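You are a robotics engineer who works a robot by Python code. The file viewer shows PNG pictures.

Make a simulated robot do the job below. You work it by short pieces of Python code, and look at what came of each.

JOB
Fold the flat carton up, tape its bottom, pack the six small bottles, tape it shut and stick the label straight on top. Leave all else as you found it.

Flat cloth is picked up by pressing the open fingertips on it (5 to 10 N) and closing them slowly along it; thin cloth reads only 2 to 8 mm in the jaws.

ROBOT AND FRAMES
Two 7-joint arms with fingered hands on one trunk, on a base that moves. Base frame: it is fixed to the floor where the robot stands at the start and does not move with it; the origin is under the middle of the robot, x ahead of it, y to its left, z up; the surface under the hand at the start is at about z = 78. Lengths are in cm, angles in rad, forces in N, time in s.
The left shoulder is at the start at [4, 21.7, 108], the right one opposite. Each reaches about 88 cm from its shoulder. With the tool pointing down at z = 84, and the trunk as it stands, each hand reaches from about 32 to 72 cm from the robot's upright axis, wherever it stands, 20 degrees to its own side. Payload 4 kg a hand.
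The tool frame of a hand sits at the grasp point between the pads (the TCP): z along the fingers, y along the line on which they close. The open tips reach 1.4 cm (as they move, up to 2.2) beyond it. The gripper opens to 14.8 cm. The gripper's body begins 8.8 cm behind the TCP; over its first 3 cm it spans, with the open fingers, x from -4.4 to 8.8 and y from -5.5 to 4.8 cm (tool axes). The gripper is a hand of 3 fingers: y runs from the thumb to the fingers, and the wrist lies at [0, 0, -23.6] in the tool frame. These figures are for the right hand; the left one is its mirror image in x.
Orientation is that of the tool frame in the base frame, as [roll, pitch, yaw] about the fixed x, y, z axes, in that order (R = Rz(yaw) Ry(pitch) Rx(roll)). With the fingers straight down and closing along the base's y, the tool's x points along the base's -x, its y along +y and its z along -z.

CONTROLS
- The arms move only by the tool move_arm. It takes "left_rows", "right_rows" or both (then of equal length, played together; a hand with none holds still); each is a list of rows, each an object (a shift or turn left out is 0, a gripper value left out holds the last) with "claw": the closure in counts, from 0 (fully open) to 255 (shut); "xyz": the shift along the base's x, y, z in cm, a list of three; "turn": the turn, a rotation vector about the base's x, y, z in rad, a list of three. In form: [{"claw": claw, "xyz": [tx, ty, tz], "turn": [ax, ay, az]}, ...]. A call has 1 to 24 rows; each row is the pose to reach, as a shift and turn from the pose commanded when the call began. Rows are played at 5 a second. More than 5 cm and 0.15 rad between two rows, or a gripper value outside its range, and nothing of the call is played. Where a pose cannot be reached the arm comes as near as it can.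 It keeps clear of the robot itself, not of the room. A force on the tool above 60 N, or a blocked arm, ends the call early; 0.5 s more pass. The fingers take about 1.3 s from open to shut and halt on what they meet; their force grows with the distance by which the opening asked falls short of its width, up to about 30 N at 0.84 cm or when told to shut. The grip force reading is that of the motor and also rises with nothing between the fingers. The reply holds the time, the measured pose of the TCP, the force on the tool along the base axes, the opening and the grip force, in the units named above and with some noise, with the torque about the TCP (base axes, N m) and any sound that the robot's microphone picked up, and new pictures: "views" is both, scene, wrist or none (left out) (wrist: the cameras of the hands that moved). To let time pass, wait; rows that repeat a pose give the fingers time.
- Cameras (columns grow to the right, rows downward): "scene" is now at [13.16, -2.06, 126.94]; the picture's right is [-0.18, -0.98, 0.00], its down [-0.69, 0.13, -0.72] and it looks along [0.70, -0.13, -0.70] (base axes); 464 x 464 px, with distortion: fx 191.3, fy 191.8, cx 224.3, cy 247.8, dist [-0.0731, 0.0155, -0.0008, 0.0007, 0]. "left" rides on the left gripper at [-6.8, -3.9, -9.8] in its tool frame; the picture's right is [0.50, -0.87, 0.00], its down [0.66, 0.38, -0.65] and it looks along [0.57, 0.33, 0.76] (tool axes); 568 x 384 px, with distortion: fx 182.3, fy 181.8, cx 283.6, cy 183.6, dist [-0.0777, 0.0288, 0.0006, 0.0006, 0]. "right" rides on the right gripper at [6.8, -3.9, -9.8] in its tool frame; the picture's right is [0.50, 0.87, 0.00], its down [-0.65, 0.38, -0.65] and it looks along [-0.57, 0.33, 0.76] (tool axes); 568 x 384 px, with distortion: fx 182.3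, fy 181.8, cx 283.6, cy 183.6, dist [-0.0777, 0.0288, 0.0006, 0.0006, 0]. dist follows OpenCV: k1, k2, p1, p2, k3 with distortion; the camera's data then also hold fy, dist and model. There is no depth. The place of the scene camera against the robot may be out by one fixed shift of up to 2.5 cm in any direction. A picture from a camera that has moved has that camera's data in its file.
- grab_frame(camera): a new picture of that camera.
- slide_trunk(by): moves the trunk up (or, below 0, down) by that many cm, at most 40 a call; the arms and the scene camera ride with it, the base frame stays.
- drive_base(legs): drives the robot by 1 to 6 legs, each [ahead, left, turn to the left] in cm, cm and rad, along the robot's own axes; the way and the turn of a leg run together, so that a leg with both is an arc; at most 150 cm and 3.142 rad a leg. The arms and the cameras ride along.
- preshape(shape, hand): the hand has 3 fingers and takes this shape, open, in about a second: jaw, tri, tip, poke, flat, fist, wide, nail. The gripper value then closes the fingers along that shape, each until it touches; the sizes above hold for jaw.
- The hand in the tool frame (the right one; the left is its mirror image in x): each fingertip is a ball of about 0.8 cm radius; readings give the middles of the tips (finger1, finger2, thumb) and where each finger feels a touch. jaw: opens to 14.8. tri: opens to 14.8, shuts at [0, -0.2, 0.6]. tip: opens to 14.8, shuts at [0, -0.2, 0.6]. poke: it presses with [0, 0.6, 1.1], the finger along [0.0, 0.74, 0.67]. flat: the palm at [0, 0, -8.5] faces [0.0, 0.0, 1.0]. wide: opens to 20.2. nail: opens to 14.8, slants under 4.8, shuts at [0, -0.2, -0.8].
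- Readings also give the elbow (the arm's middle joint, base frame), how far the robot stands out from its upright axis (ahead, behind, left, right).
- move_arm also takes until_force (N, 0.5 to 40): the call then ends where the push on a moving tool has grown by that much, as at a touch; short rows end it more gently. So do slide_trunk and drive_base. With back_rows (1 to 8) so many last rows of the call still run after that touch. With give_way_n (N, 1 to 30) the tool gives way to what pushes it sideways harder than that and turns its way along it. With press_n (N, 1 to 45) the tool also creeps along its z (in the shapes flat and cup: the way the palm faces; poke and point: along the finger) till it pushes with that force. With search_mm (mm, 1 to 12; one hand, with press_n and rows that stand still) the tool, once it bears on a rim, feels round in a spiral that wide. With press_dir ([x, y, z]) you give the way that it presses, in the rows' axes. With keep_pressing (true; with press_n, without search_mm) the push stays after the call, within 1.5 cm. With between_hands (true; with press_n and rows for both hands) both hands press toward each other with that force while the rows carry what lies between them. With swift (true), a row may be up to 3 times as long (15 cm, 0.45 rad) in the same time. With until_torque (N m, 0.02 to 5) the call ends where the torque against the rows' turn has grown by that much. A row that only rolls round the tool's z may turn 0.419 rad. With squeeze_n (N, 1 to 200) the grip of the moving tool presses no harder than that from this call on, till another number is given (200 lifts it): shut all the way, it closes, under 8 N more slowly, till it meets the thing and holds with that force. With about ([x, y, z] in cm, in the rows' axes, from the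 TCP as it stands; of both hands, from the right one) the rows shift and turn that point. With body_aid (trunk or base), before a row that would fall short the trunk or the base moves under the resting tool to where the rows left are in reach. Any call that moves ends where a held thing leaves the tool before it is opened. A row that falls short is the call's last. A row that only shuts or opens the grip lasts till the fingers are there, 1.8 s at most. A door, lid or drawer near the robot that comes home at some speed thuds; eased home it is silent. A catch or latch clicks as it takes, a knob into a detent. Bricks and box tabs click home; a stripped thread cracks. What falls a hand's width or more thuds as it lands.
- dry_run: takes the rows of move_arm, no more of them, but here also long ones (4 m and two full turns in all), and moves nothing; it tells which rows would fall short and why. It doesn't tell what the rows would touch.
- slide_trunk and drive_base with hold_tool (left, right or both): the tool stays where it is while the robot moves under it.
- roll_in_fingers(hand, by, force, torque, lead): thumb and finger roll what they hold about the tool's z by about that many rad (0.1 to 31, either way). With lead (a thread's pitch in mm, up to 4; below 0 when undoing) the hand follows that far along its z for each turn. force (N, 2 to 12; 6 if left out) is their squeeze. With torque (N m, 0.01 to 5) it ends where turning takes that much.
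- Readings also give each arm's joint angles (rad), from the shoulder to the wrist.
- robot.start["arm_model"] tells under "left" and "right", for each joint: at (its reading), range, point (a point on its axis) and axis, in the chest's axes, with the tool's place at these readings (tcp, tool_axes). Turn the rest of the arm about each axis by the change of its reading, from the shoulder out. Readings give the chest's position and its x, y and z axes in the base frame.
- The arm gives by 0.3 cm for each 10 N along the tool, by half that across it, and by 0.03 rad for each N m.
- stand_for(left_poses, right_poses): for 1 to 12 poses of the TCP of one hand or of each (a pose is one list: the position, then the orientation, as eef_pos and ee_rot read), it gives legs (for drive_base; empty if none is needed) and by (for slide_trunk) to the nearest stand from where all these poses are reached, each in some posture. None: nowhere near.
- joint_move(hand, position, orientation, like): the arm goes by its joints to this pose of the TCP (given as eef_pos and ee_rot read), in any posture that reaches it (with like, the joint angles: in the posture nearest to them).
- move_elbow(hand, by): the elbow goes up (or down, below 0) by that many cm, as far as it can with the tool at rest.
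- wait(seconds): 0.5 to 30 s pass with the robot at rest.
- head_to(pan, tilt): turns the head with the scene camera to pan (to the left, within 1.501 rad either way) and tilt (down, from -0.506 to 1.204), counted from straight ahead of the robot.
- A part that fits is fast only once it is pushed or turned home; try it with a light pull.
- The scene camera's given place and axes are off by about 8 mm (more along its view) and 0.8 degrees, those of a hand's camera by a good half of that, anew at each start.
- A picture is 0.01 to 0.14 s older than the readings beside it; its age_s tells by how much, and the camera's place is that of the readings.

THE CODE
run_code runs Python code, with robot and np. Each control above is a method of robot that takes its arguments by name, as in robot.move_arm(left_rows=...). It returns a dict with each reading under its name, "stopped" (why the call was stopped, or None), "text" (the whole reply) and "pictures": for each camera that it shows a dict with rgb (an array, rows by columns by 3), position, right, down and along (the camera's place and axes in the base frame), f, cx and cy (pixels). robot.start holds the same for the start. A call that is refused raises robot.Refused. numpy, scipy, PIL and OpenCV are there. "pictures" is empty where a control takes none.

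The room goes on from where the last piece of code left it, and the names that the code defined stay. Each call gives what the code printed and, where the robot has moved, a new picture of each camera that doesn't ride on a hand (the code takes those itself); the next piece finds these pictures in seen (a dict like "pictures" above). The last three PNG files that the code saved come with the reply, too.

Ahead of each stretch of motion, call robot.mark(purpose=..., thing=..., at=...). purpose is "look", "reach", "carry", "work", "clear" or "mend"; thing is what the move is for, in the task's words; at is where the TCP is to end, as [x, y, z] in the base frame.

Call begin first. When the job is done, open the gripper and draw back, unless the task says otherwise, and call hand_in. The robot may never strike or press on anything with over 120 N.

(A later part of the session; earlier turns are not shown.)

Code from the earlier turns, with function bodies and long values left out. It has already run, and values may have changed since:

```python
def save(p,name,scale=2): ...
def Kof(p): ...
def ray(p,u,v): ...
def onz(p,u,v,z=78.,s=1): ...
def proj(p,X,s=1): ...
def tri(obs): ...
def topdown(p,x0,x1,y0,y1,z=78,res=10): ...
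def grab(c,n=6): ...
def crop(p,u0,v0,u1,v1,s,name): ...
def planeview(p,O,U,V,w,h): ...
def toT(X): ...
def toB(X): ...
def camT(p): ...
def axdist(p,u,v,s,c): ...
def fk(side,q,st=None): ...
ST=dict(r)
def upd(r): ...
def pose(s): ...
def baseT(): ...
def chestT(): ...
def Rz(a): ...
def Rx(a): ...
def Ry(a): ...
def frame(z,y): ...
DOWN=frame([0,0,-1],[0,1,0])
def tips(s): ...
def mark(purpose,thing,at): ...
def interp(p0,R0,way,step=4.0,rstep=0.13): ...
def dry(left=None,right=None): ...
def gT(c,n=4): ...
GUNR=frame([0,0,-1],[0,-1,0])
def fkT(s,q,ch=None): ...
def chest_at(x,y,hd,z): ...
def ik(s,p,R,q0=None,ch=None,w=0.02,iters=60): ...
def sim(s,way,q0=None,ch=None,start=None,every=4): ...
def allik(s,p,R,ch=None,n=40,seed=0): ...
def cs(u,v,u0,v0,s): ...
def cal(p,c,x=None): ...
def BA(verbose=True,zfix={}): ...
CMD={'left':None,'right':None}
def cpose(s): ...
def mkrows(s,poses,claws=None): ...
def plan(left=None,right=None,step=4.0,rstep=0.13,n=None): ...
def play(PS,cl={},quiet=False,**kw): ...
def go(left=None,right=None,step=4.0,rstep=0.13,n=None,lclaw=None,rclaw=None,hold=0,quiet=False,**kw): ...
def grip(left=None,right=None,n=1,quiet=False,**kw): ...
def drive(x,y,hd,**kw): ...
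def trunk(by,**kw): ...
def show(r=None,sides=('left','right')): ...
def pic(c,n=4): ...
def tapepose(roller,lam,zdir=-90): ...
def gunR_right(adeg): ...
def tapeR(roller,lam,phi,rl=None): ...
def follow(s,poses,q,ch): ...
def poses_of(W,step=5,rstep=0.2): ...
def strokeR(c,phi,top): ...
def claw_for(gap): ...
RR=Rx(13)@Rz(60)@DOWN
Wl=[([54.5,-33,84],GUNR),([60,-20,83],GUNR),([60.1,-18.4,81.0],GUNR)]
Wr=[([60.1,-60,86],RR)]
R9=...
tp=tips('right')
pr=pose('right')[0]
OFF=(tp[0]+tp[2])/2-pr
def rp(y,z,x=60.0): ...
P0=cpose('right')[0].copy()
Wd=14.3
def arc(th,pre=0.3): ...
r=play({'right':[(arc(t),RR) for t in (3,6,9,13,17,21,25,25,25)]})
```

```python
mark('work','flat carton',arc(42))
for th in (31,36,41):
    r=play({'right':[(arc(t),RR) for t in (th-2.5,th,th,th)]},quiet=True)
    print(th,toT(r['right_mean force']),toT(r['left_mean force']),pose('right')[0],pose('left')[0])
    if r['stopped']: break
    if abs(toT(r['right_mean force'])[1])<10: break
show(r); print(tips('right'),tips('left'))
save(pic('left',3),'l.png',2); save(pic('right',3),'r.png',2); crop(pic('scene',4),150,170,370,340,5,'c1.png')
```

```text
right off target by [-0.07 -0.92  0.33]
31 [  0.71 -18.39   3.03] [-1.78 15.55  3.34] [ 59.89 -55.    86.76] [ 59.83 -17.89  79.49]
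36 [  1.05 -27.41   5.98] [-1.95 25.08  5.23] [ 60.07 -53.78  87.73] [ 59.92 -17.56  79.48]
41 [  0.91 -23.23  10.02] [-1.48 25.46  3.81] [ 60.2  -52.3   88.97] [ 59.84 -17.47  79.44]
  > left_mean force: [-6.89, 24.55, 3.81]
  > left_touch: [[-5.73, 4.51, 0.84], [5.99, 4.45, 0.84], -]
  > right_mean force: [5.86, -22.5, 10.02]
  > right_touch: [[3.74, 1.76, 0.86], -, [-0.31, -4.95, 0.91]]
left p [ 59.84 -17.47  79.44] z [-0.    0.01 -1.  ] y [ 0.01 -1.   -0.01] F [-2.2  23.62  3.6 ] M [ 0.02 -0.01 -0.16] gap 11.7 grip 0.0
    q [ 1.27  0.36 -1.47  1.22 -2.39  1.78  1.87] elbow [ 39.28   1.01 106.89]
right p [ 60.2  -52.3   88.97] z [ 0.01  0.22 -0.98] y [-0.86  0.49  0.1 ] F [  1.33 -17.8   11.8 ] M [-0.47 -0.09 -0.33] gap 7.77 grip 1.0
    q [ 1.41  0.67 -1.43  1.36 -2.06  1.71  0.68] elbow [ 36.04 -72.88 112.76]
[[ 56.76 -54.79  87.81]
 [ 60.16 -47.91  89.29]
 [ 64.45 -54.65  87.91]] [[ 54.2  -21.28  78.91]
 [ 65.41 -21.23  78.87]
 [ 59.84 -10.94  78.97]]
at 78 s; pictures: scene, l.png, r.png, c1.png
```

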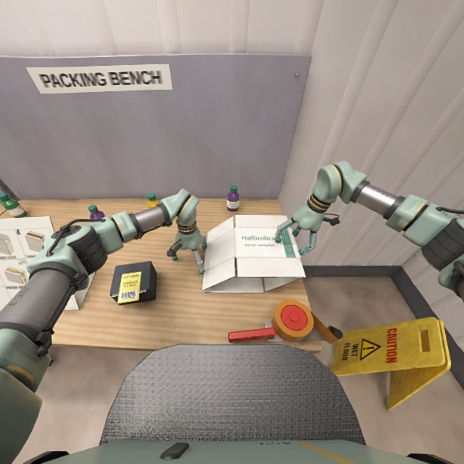

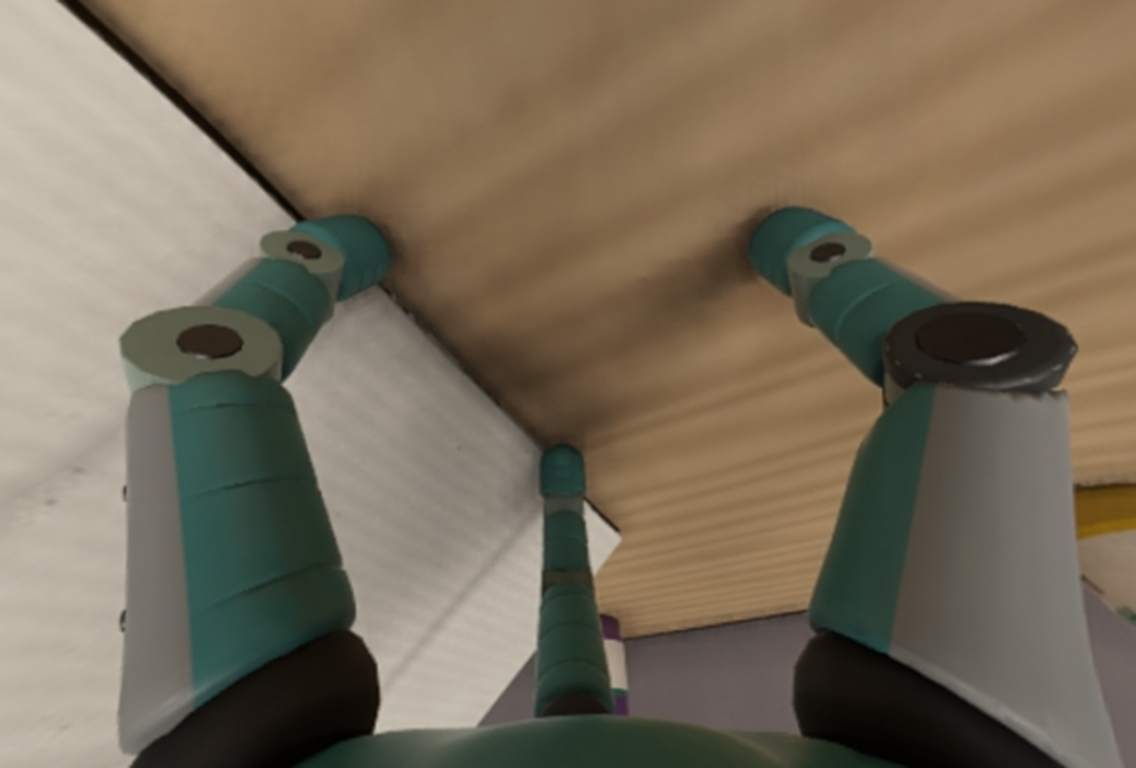

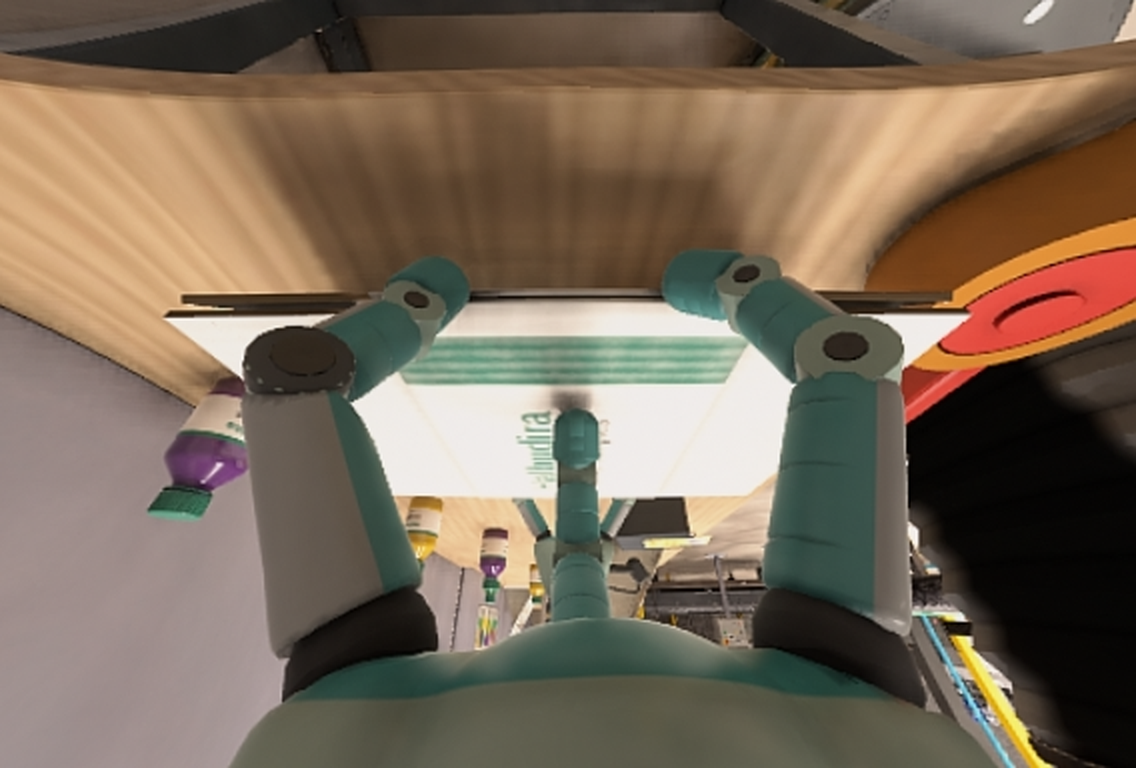

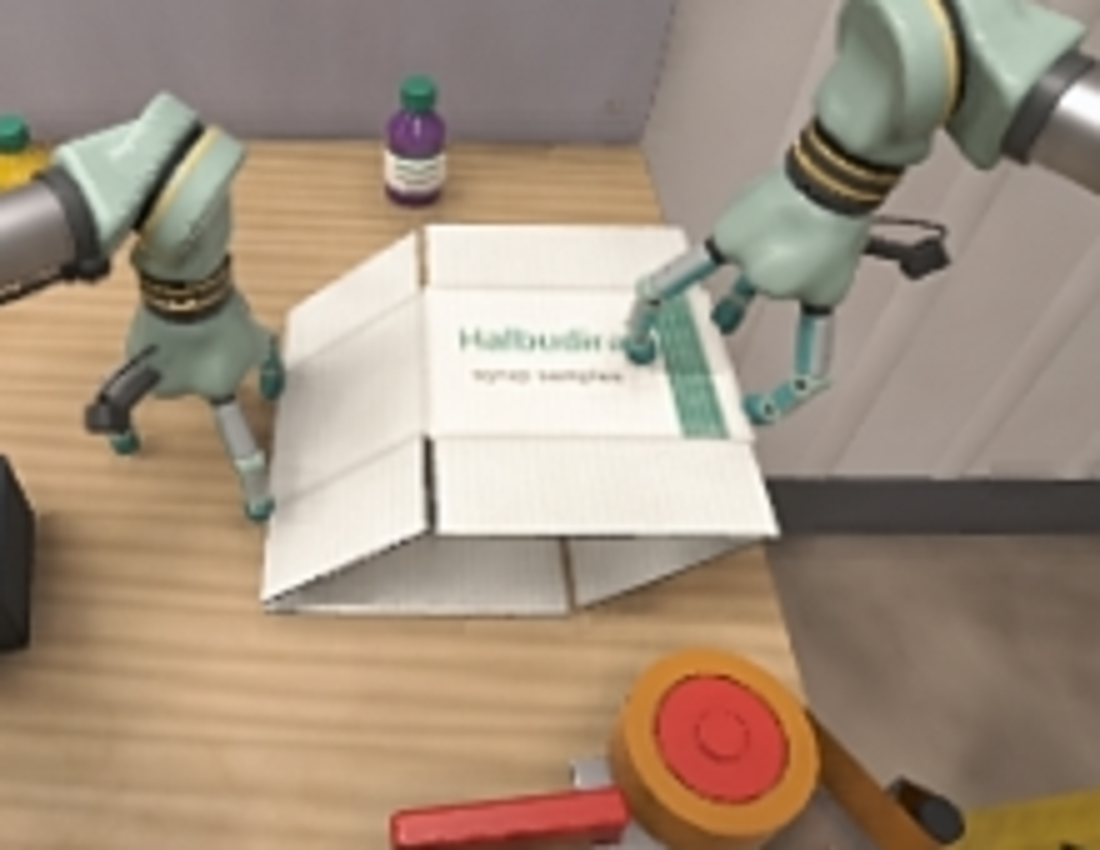

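```python
def play(PS,cl={},quiet=False,**kw):
    N=len(list(PS.values())[0])
    nch=int(np.ceil(N/24)); ch=int(np.ceil(N/nch))
    for i0 in range(0,N,ch):
        a={s+'_rows':mkrows(s,PS[s][i0:i0+ch],cl[s][i0:i0+ch] if s in cl else None) for s in PS}
        r=upd(robot.move_arm(**a,**kw))
        for s in PS:
            tgt=PS[s][i0:i0+ch][-1]
            if r['stopped'] or 'press_n' in kw or 'give_way_n' in kw or 'fell short' in r['text'] or 'fall short' in r['text']: CMD[s]=None
            else: CMD[s]=(np.array(tgt[0]),tgt[1])
            err=np.linalg.norm(pose(s)[0]-tgt[0])
            if err>0.7 and not r['stopped']: print(s,'off target by',pose(s)[0]-tgt[0])
        if r['stopped']: break
    if not quiet or r['stopped']: show(r,list(PS))
    return r
CMD['right']=(arc(41)+np.array([0.07,0.92,-0.33]),RR)
print(CMD['right'][0])
r=upd(robot.wait(seconds=0.5)); show(r); print(ST['left_fingertips'],ST['right_fingertips'])
Sx=pic('scene',4)
def onx(p,u,v,x,s=1):
    o,d=ray(p,(u+.5)/s-.5,(v+.5)/s-.5); return o+d*(x-o[0])/d[0]
def ony(p,u,v,y,s=1):
    o,d=ray(p,(u+.5)/s-.5,(v+.5)/s-.5); return o+d*(y-o[1])/d[1]
for u,v in [(262,607),(430,530),(778,536),(572,612)]:
    uu,vv,_=cs(u,v,150,170,5); print(onx(Sx,uu,vv,46.2))
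```

```text
[ 60.03 -51.69  88.12]
  > left_mean force: [-6.03, 21.1, 3.23]
  > left_touch: [[-5.75, 4.38, 0.8], [6.01, 4.43, 0.75], -]
  > right_mean force: [4.61, -17.51, 11.76]
  > right_touch: [[3.84, 1.8, 0.85], -, [-0.35, -4.88, 0.78]]
left p [ 59.92 -17.67  79.51] z [-0.    0.01 -1.  ] y [ 0.   -1.   -0.01] F [-2.04 21.53  4.1 ] M [ 0.03 -0.09 -0.16] gap 11.65 grip 0.1
    q [ 1.27  0.36 -1.47  1.22 -2.39  1.78  1.87] elbow [ 39.12   0.91 106.73]
right p [ 60.2  -52.3   88.95] z [ 0.01  0.22 -0.98] y [-0.86  0.49  0.1 ] F [  1.31 -17.38  10.9 ] M [-0.43 -0.07 -0.31] gap 7.94 grip 0.7
    q [ 1.41  0.67 -1.43  1.36 -2.06  1.71  0.68] elbow [ 36.05 -72.59 112.55]
[[-5.63, 3.71, 0.57], [5.56, 3.66, 0.55], [0.04, -6.52, 0.54]] [[4.13, 1.73, 0.42], [-3.95, 2.21, 0.51], [0.04, -5.08, 0.52]]
[ 46.2  -22.6   78.48]
[ 46.2  -33.4   88.23]
[ 46.2  -54.34  87.98]
[ 46.2  -43.45  78.43]
at 79 s; pictures: scene
```

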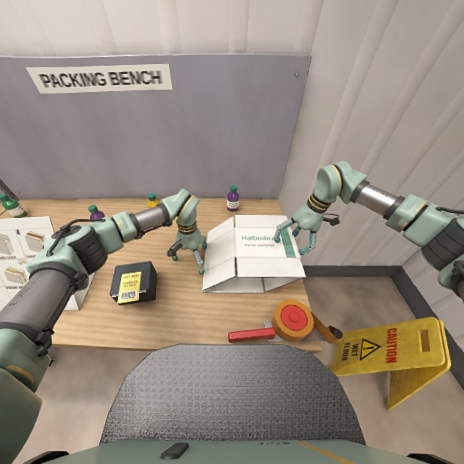

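```python
rad=14.85; cy=-43.8
def arc2(ph,rad): 
    t=np.radians(ph); return rp(cy-rad*np.cos(t),78.3+rad*np.sin(t),60.0)
mark('work','flat carton',arc2(76,rad))
ph=41
for ph2 in (50,59,68,76):
    r=play({'right':[(arc2(t,rad),RR) for t in (ph+(ph2-ph)/3,ph+(ph2-ph)*2/3,ph2,ph2,ph2)]},quiet=True); ph=ph2
    F=toT(r['right_mean force']); t=np.radians(ph); fr=-F[1]*np.cos(t)+F[2]*np.sin(t); ft=-F[1]*np.sin(t)-F[2]*np.cos(t)
    print(ph,F,toT(r['left_mean force']),'radial %.1f tang %.1f'%(fr,ft),pose('right')[0],pose('left')[0],r.get('right_touch'),r.get('left_touch'))
    if r['stopped'] or np.linalg.norm(F)>25: break
    rad+=np.clip((fr-2.5)/20,-0.15,0.5)
show(r); print(tips('right'),tips('left'))
save(pic('left',3),'l.png',2); save(pic('right',3),'r.png',2); crop(pic('scene',4),150,150,370,320,5,'c1.png')
```

```text
50 [ 0.57 -5.84  2.92] [0.33 6.59 1.17] radial 6.0 tang 2.6 [ 59.94 -51.3   91.26] [ 59.78 -18.48  79.32] [[3.79, 2.19, 1.19], None, [-0.27, -4.69, 0.97]] [[-5.62, 4.25, 0.77], [6.14, 4.01, 1.01], None]
59 [ 0.84 -3.54  1.67] [-0.29  2.81  1.3 ] radial 3.3 tang 2.2 [ 59.79 -49.27  92.49] [ 59.84 -18.57  79.55] [[3.85, 2.32, 1.18], None, [-0.43, -4.94, 1.1]] [[-5.67, 4.01, 0.79], [5.93, 3.68, 1.22], None]
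68 [ 0.69 -3.33  0.93] [-0.59  3.61  1.43] radial 2.1 tang 2.7 [ 59.89 -47.25  93.66] [ 59.81 -18.56  79.43] [[3.76, 2.42, 1.17], None, [-0.45, -4.89, 1.17]] [[-5.75, 3.98, 0.81], [6.14, 4.07, 0.72], None]
76 [ 0.68 -3.2   1.37] [-1.42  4.11  1.52] radial 2.1 tang 2.8 [ 59.8  -45.25  94.39] [ 59.81 -18.58  79.46] [[3.73, 2.52, 1.43], None, [-0.4, -4.76, 1.36]] [[-6.2, 4.45, -1.38], [6.06, 3.48, 1.39], None]
  > left_mean force: [-2.27, 3.71, 1.52]
  > left_touch: [[-6.2, 4.45, -1.38], [6.06, 3.48, 1.39], -]
  > right_mean force: [1.35, -2.98, 1.37]
  > right_touch: [[3.73, 2.52, 1.43], -, [-0.4, -4.76, 1.36]]
left p [ 59.81 -18.58  79.46] z [-0. -0. -1.] y [-0. -1.  0.] F [-2.07  3.63  1.  ] M [-0.01 -0.14 -0.12] gap 11.54 grip 0.1
    q [ 1.27  0.35 -1.47  1.23 -2.39  1.77  1.88] elbow [ 39.21   0.46 106.51]
right p [ 59.8  -45.25  94.39] z [-0.01  0.24 -0.97] y [-0.87  0.48  0.12] F [-0.   -3.28  1.4 ] M [-0.07 -0.03  0.04] gap 7.45 grip 0.5
    q [ 1.5   0.56 -1.42  1.4  -2.05  1.8   0.79] elbow [ 38.74 -69.32 115.06]
[[ 56.11 -47.41  93.24]
 [ 59.77 -41.12  94.76]
 [ 63.91 -47.39  93.3 ]] [[ 54.11 -21.9   78.86]
 [ 65.43 -21.88  78.86]
 [ 59.87 -12.06  78.92]]
at 85 s; pictures: scene, l.png, r.png, c1.png
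```

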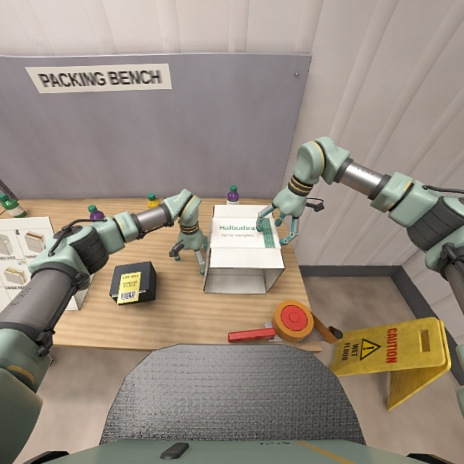

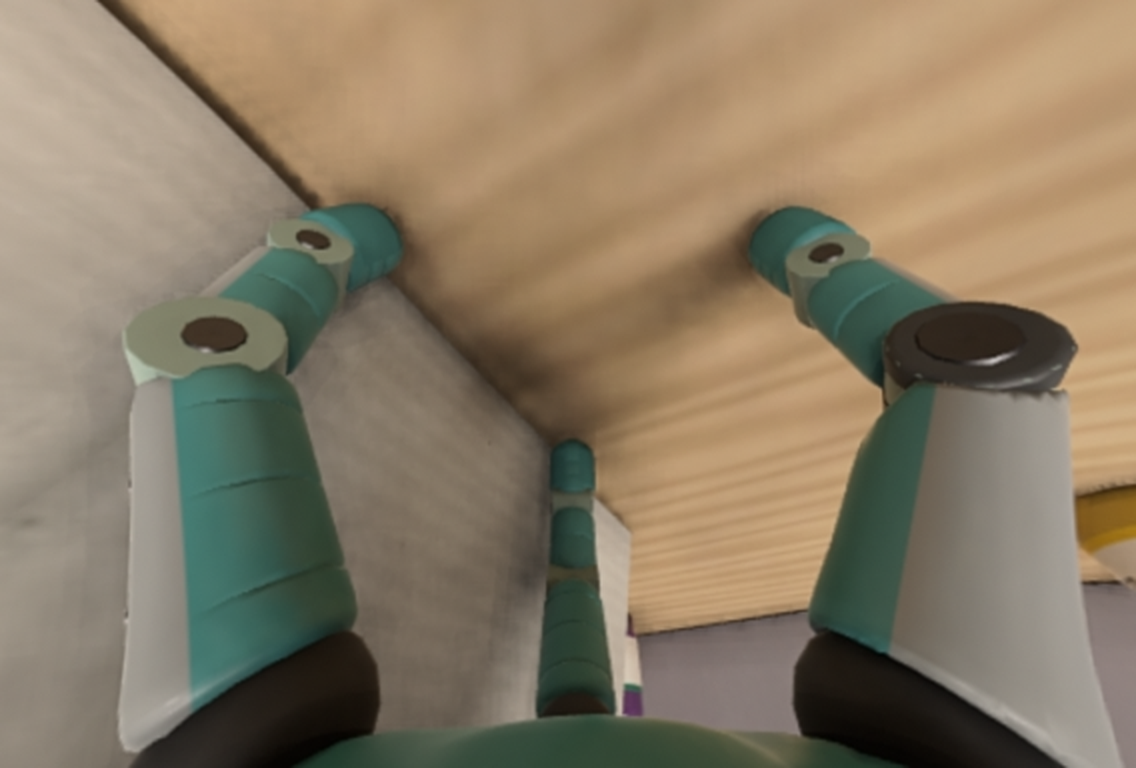

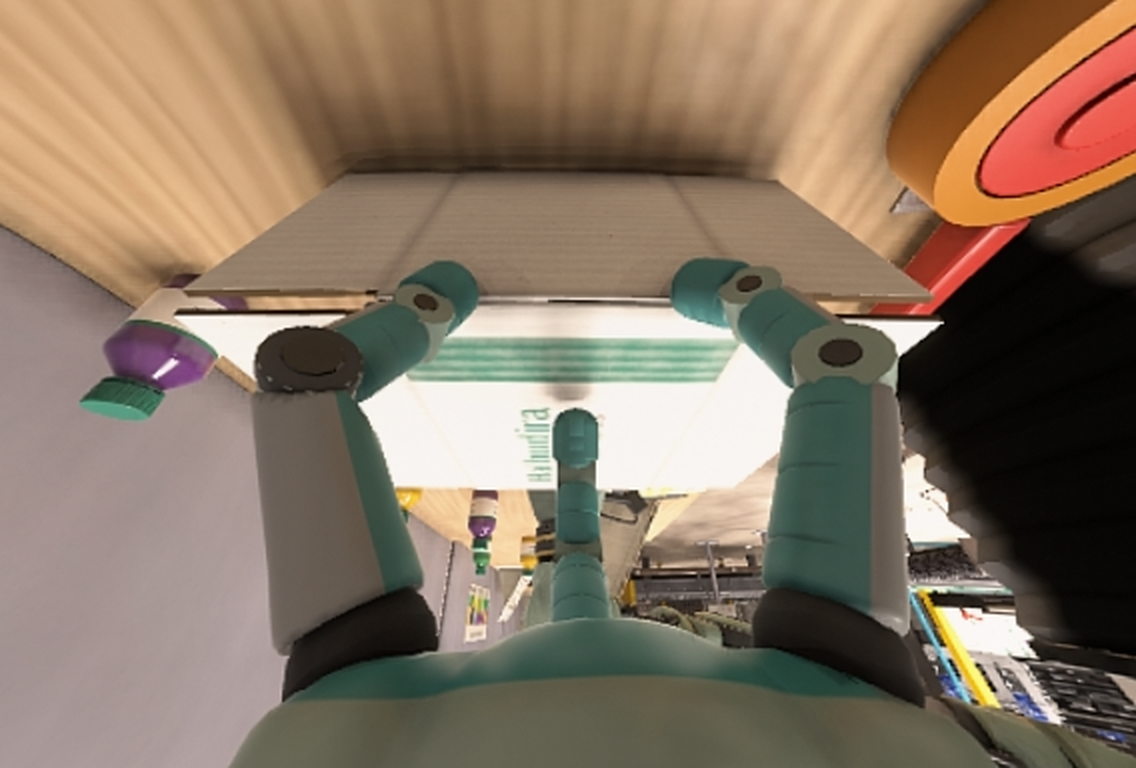

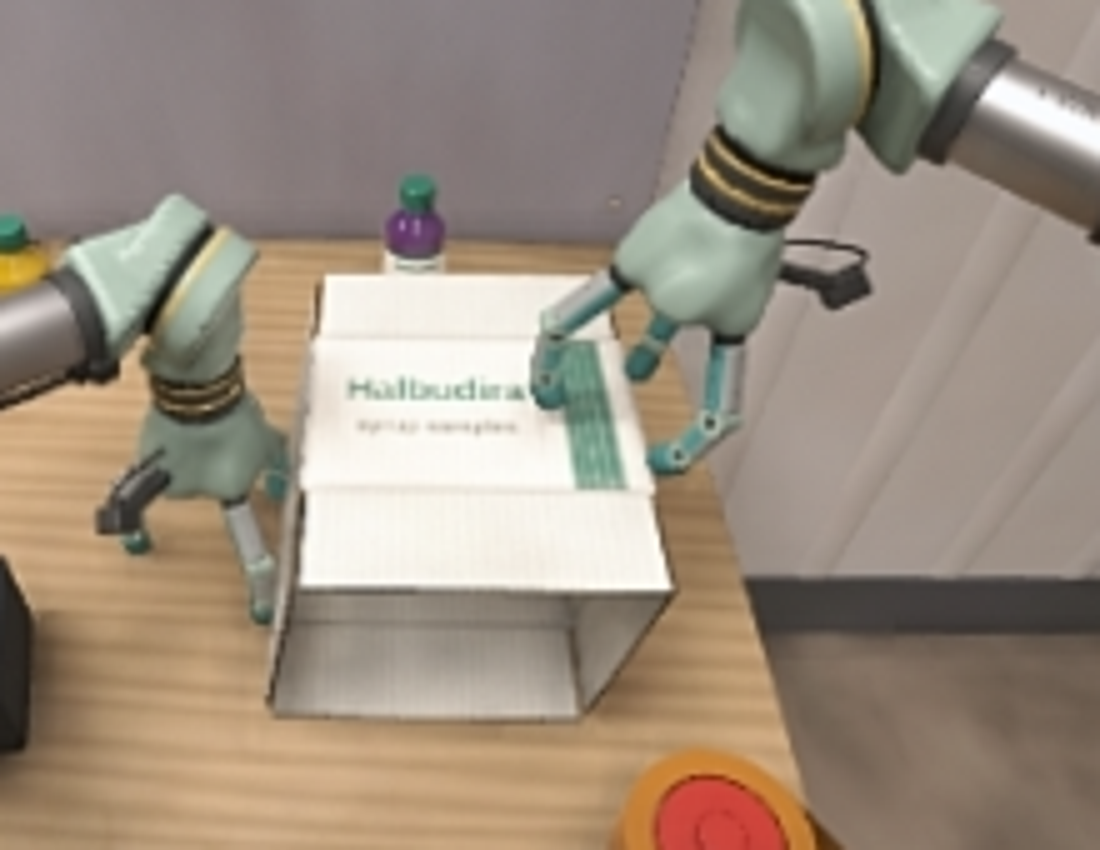

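```python
mark('work','flat carton',arc2(90,rad))
def rep(ph):
    F=toT(ST['right_mean force']); t=np.radians(ph); fr=-F[1]*np.cos(t)+F[2]*np.sin(t); ft=-F[1]*np.sin(t)-F[2]*np.cos(t)
    print(ph,F,toT(ST['left_mean force']),'radial %.1f tang %.1f'%(fr,ft),pose('right')[0],ST.get('right_touch'),ST.get('left_touch'))
    return F
def upd(r):
    for k in ('left_touch','right_touch'): ST.pop(k,None)
    for k,v in r.items():
        if k not in('pictures',): ST[k]=v
    return r
def endshape(p,uv,x):
    P_=np.array([onx(p,u,v,x) for u,v in uv]); return P_
for ph2 in (84,91):
    r=play({'right':[(arc2(t,rad),RR) for t in (ph+(ph2-ph)/3,ph+(ph2-ph)*2/3,ph2,ph2,ph2)]},quiet=True); ph=ph2
    F=rep(ph)
    if np.linalg.norm(F)>12: break
save(pic('left',3),'l.png',2); Sx=pic('scene',4); crop(Sx,150,150,370,320,5,'c1.png')
```

```text
84 [ 0.43 -3.91  1.49] [-0.09  4.68  1.27] radial 1.9 tang 3.7 [ 59.79 -43.21  94.72] [[3.71, 2.51, 1.52], None, [-0.44, -4.85, 1.29]] [[-6.15, 4.52, -1.55], [6.16, 4.52, -1.6], None]
91 [  1.08 -10.97   0.74] [-1.23  9.8   1.95] radial 0.5 tang 11.0 [ 60.03 -41.5   94.75] [[3.48, 1.93, 1.41], None, [-0.4, -4.71, 1.37]] [None, None, [-0.02, -7.1, 1.33]]
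at 88 s; pictures: scene, l.png, c1.png
```

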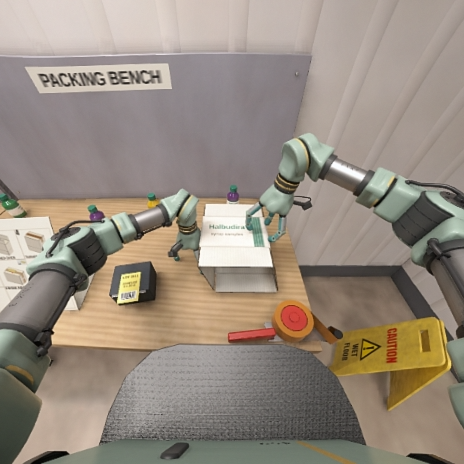

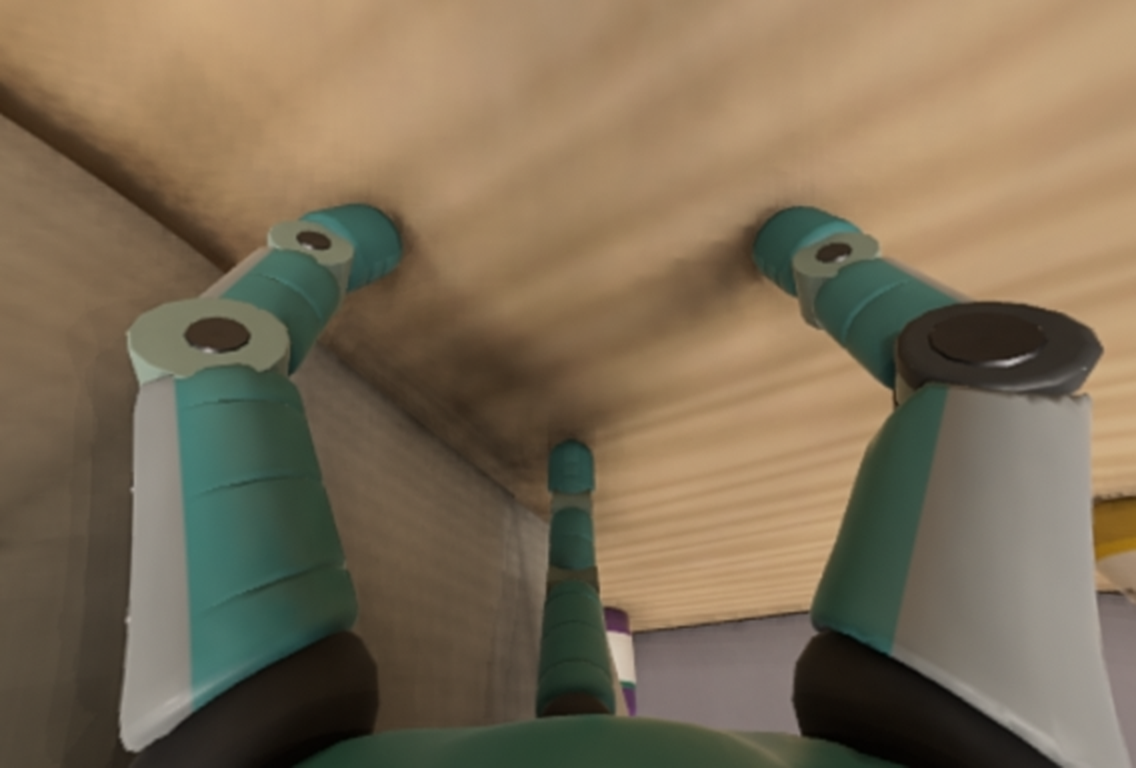

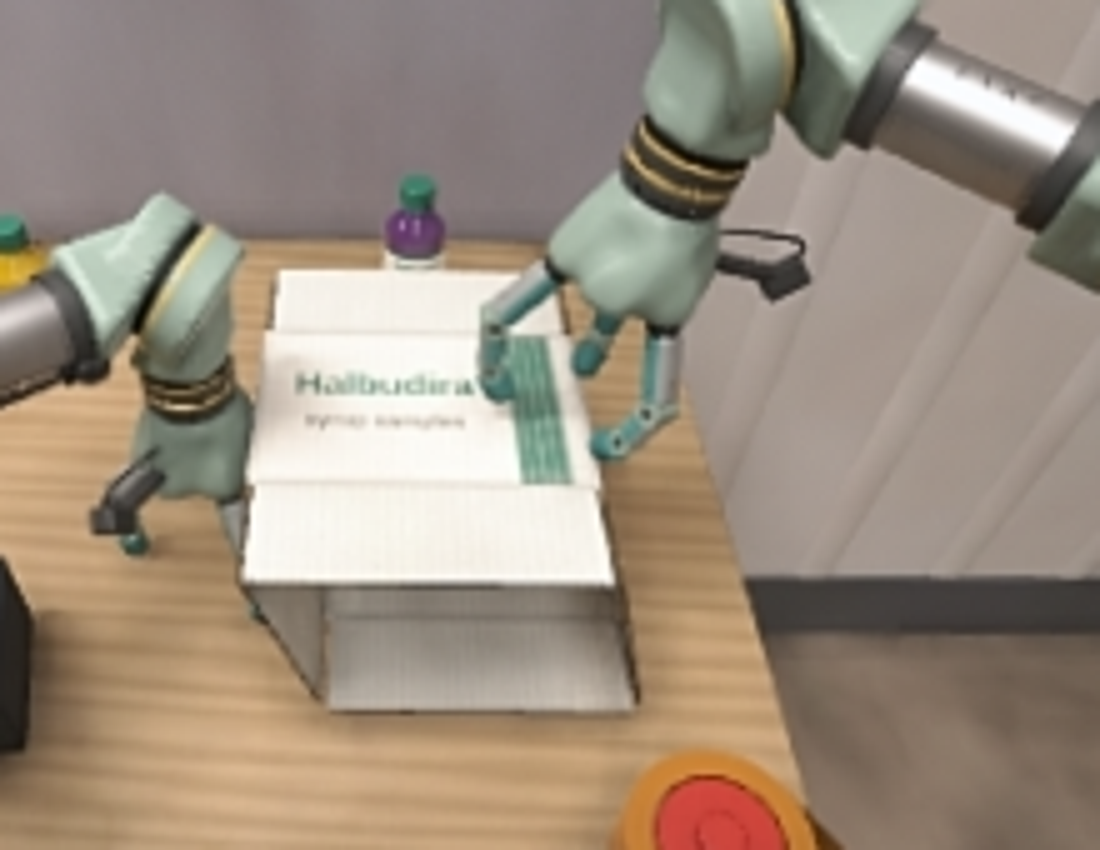

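```python
def shape(p,pts,u0,v0,s,x):
    Q=np.array([onx(p,*cs(u,v,u0,v0,s)[:2],x) for u,v in pts]); print(Q)
    a=Q[1]-Q[0]; b=Q[2]-Q[3]; print('theta',np.degrees(np.arctan2(a[2],-a[1])),np.degrees(np.arctan2(b[2],-b[1])))
shape(Sx,[(326,708),(243,582),(615,585),(637,711)],150,150,5,46.2)
mark('clear','flat carton',arc2(76,rad+0.3))
p0=cpose('right')[0]
for dy in (-1.2,-2.6,-4.0):
    r=play({'right':[(p0+[0,dy+0.6,0],RR)]+[(p0+[0,dy,0],RR)]*3},quiet=True); F=rep(90)
    if r.get('right_touch') is None or not any(r['right_touch']): break
save(pic('right',3),'r.png',2); Sx=pic('scene',4); crop(Sx,150,150,370,320,5,'c1.png')
```

```text
[[ 46.2  -26.95  78.68]
 [ 46.2  -22.82  92.91]
 [ 46.2  -43.43  93.14]
 [ 46.2  -47.76  78.8 ]]
theta 106.17890307838485 106.81128062879218
90 [ 0.47 -3.4   2.01] [-0.13  3.02  0.18] radial 2.0 tang 3.4 [ 59.88 -42.5   94.88] [[3.99, 2.21, 1.43], None, [-0.37, -4.88, 1.31]] [[-6.14, 3.26, 1.53], [6.14, 3.16, 1.39], None]
90 [ 1.25 -1.12  2.74] [-0.24  0.18  1.27] radial 2.7 tang 1.1 [ 59.83 -43.77  94.92] [[3.96, 2.27, 1.5], None, [-0.43, -4.57, 1.18]] None
90 [ 0.3  -1.64  1.06] [ 0.16 -0.07 -0.09] radial 1.1 tang 1.6 [ 59.7  -45.09  94.75] [[3.88, 2.71, 1.44], None, [-0.27, -4.51, 1.17]] [None, [6.11, 3.95, 0.79], None]
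at 91 s; pictures: scene, r.png, c1.png
```

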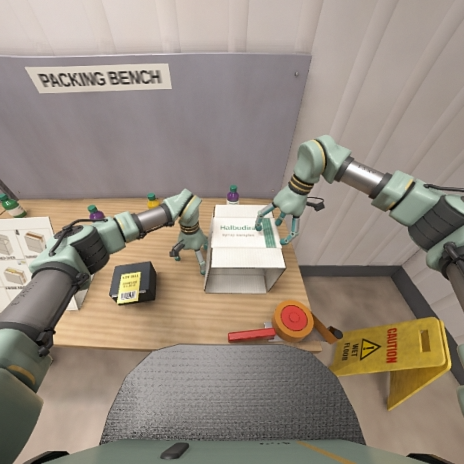

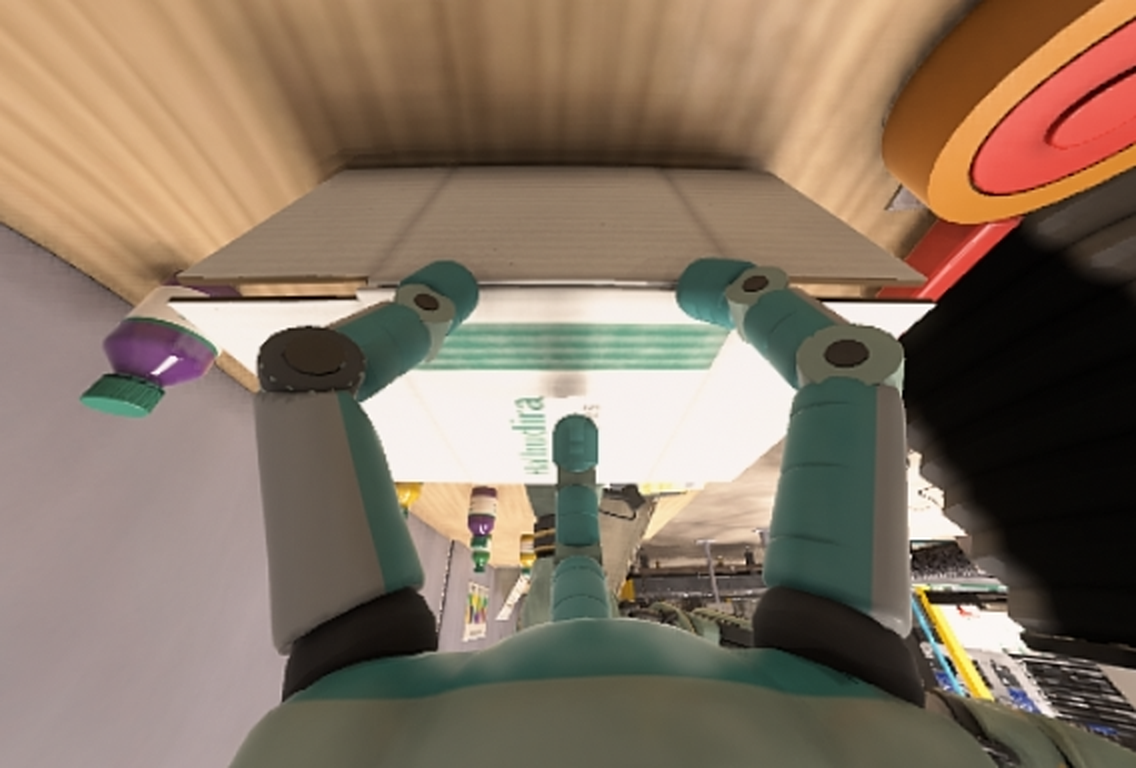

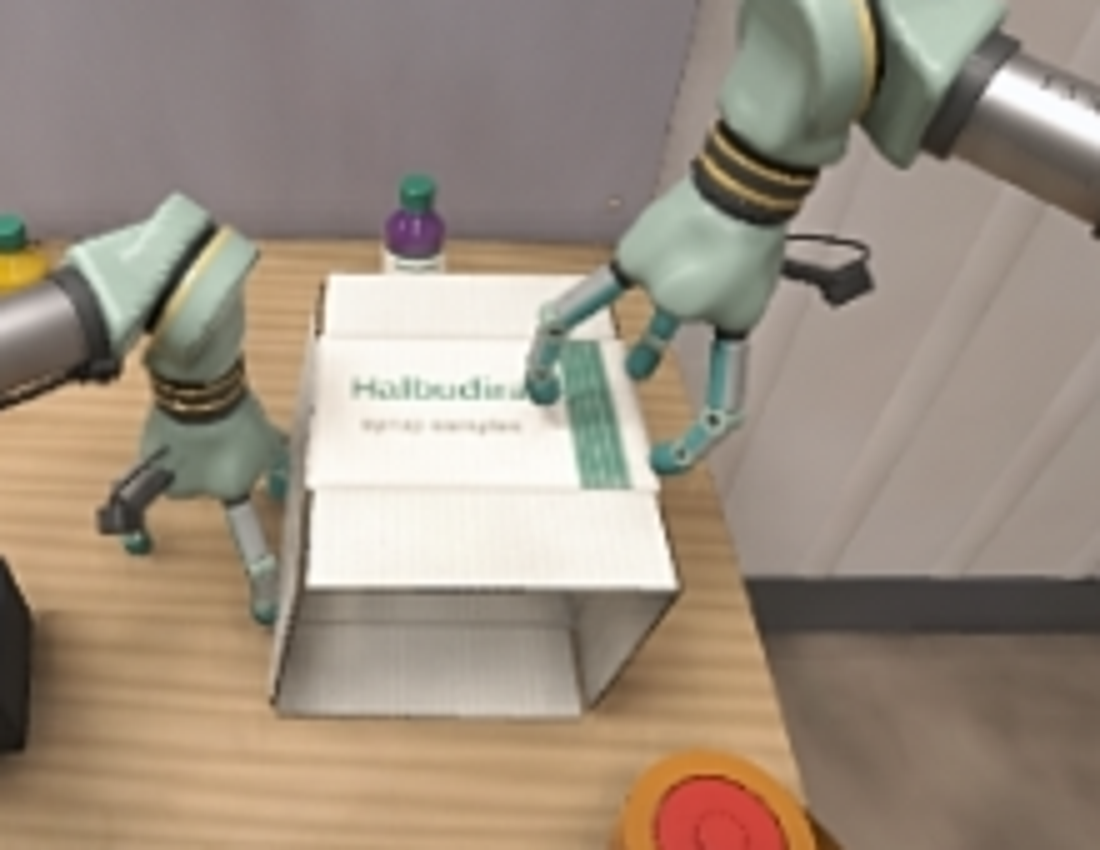

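```python
shape(Sx,[(277,714),(307,590),(678,590),(583,714)],150,150,5,46.2)
p0=cpose('right')[0].copy(); th0=np.radians(77.5)
def arc3(th,pre):
    t=np.radians(th); return p0+np.array([0,14.5*(np.cos(th0)-np.cos(t)),14.5*(np.sin(t)-np.sin(th0))-pre])
mark('work','flat carton',arc3(130,0.3))
r=play({'right':[(arc3(t,p),RR) for t,p in ((79,.3),(83,.6),(87,.7),(87,.7),(87,.7))]},quiet=True); rep(87)
pl,Rl=cpose('left')
c,f=interp(pl,Rl,[(pl+[0,5,4],Rl),(pl+[0,8,12],Rl),(np.array([52,-6,99]),Rl)])
ths=[87,87,90,94,98,102,106,110,110,110]
r=play({'right':[(arc3(t,0.7),RR) for t in ths],'left':[f(min(1,(i+1)/8)) for i in range(10)]},quiet=True); rep(110)
save(pic('right',3),'r.png',2); Sx=pic('scene',4); crop(Sx,150,150,370,320,5,'c1.png')
```

```text
[[ 46.2  -23.62  77.7 ]
 [ 46.2  -26.37  92.25]
 [ 46.2  -47.08  92.72]
 [ 46.2  -44.23  78.31]]
theta 79.28288200532535 78.82080777218114
right off target by [-0.29  0.1   0.71]
87 [-0.58 -3.08  7.86] [0.03 4.67 0.51] radial 8.0 tang 2.7 [ 59.67 -42.86  94.82] [[4.16, 2.32, 1.52], None, [-0.17, -4.59, 1.18]] [[-6.22, 4.36, -1.49], [6.22, 4.35, -1.61], None]
110 [-0.33  0.35  5.63] [-0.51  0.07  0.17] radial 5.4 tang 1.6 [ 59.82 -36.94  93.75] [[3.89, 2.62, 1.54], None, [-0.27, -4.92, 1.39]] None
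at 96 s; pictures: scene, r.png, c1.png
```

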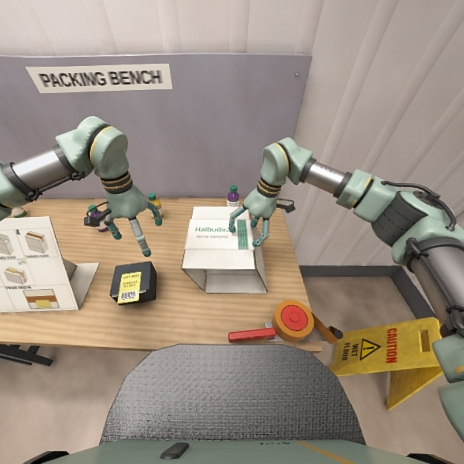

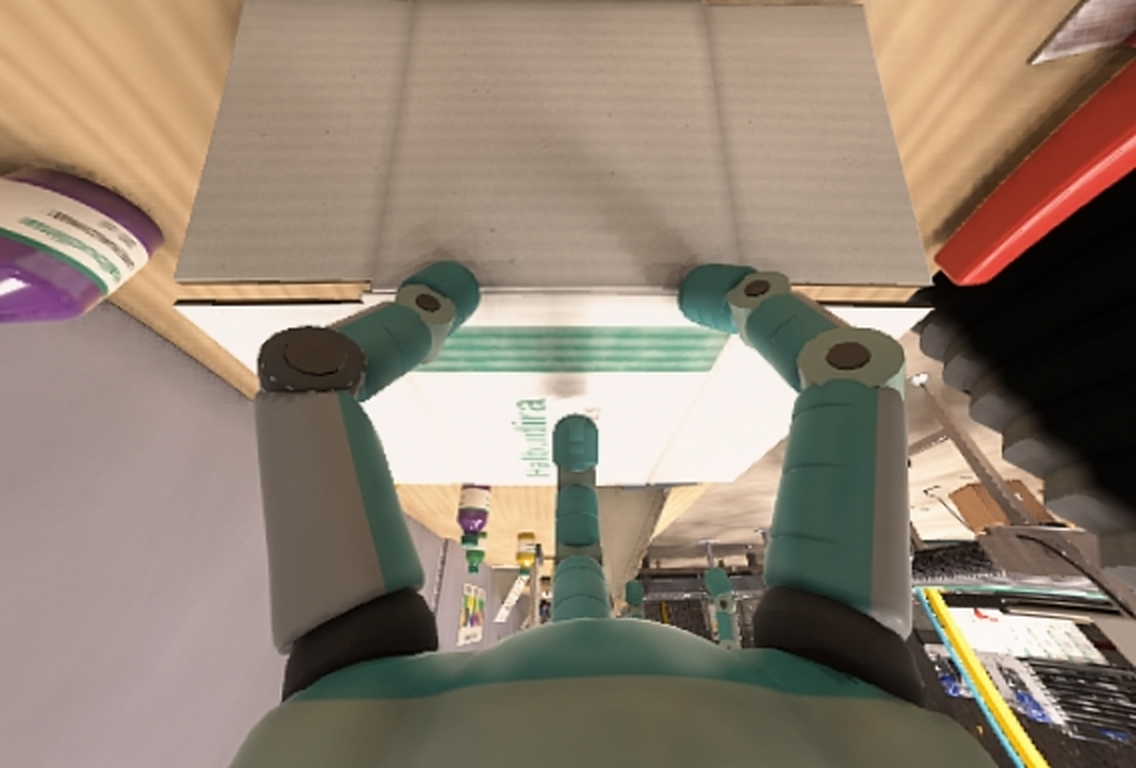

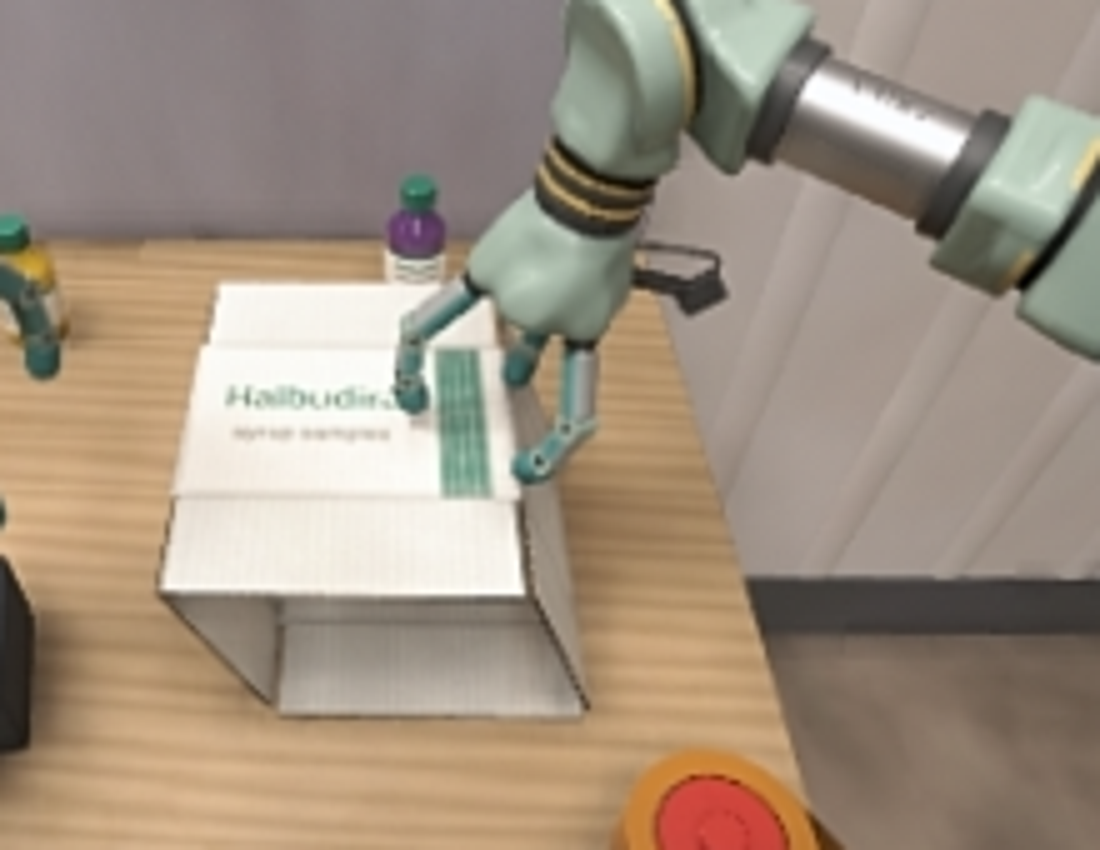

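```python
r=play({'right':[(arc3(t,0.6),RR) for t in (114,118,122,126,126,126)]},quiet=True); rep(128)
Sx=pic('scene',4); crop(Sx,150,150,370,320,5,'c0.png')
mark('clear','flat carton',arc3(92,-1))
r=play({'right':[(arc3(t,p),RR) for t,p in ((121,.5),(116,.4),(111,.3),(106,.1),(102,0),(102,0),(102,0))]},quiet=True); rep(104)
r=play({'right':[(arc3(t,p),RR) for t,p in ((98,-.1),(94,-.2),(90,-.4),(90,-.4),(90,-.4))]},quiet=True); rep(92)
save(pic('right',3),'r.png',2); Sx=pic('scene',4); crop(Sx,150,150,370,320,5,'c1.png')
```

```text
128 [-0.47 -0.08  2.36] [-0.12  0.21  0.24] radial 1.8 tang 1.5 [ 59.84 -33.47  91.82] [[4.03, 2.63, 1.55], None, None] None
STOPPED: stopped in row 4 (right hand): the held thing left the tool; the commanded pose is now the measured one
  > right_touch: [[4.24, 2.49, 1.52], -, [-0.16, -5.17, 1.4]]
  > stopped in row 4 (right hand): the held thing left the tool; the commanded pose is now the measured one
right p [ 59.89 -35.38  93.21] z [-0.01  0.24 -0.97] y [-0.87  0.47  0.12] F [ 0.05 -0.22  1.9 ] M [-0.11  0.11  0.03] gap 7.95 grip 0.1
    q [ 1.49  0.35 -1.44  1.32 -2.08  1.75  0.93] elbow [ 41.29 -62.09 114.35]
104 [-0.47 -0.08  2.36] [-0.12  0.21  0.24] radial 2.3 tang 0.7 [ 59.89 -35.38  93.21] [[4.24, 2.49, 1.52], None, [-0.16, -5.17, 1.4]] None
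Traceback (most recent call last):
  File "code37", line 6, in <module>
    r=play({'right':[(arc3(t,p),RR) for t,p in ((98,-.1),(94,-.2),(90,-.4),(90,-.4),(90,-.4))]},quiet=True); rep(92)
  File "code32", line 7, in play
    r=upd(robot.move_arm(**a,**kw))
          ~~~~~~~~~~~~~~^^^^^^^^^^
Refused: row 1 steps farther than a row can; nothing moved
at 98 s; pictures: scene, c0.png
```

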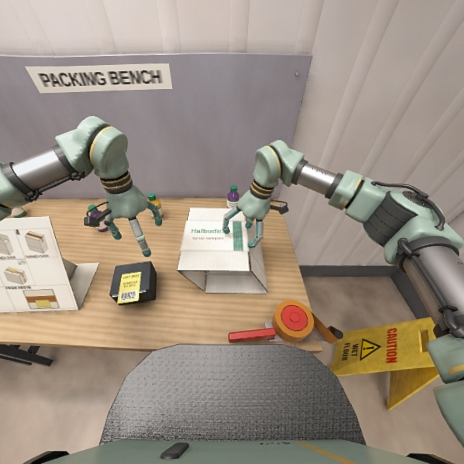

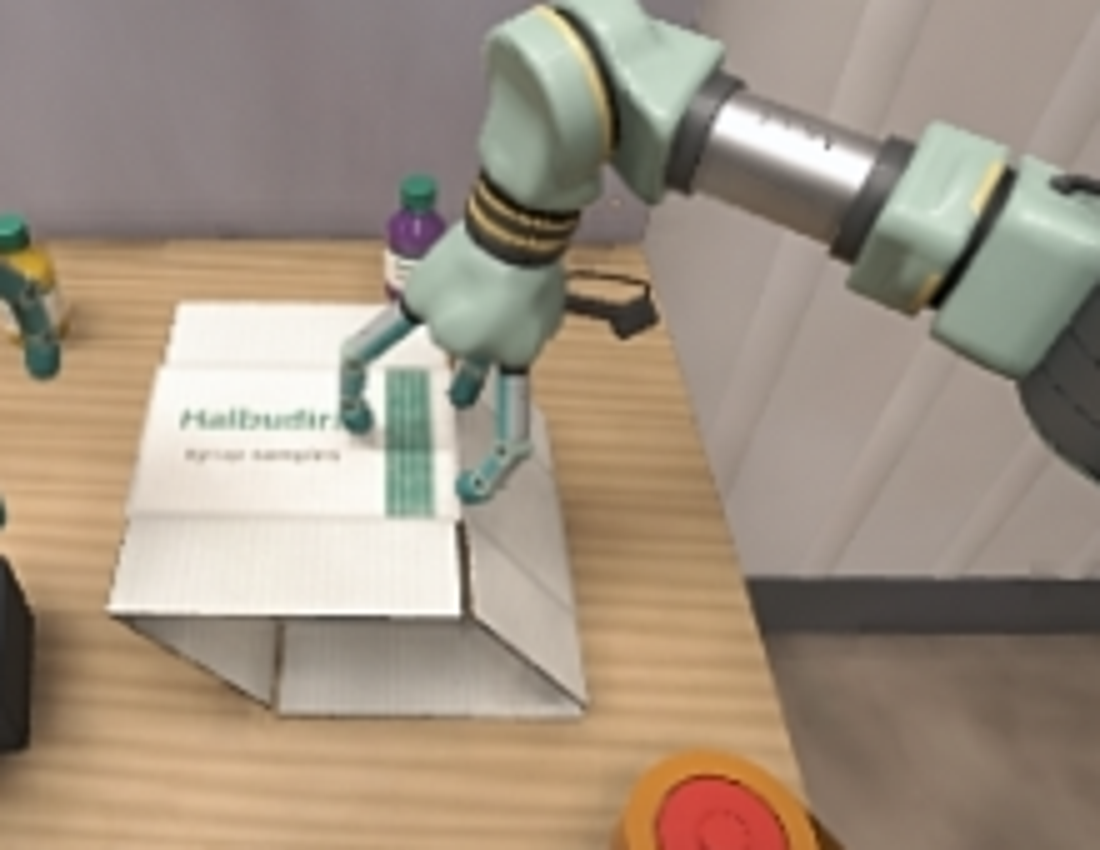

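```python
shape(Sx,[(275,712),(108,612),(464,617),(586,714)],150,150,5,46.2)
r=go(right=[(arc3(t,p),RR) for t,p in ((110,.1),(104,0),(98,-.2))],step=1.0,hold=2,quiet=True); rep(100)
Sx=pic('scene',4); crop(Sx,150,150,370,320,5,'c1.png')
```

```text
[[ 46.2  -23.39  77.94]
 [ 46.2  -14.44  89.62]
 [ 46.2  -35.22  89.77]
 [ 46.2  -44.34  78.3 ]]
theta 127.45152986998555 128.50071650440728
100 [ 0.58 -0.26  2.55] [-0.43  0.36  0.  ] radial 2.5 tang 0.7 [ 59.8  -39.93  94.75] [[4.32, 2.47, 1.45], None, None] None
at 100 s; pictures: scene, c1.png
```

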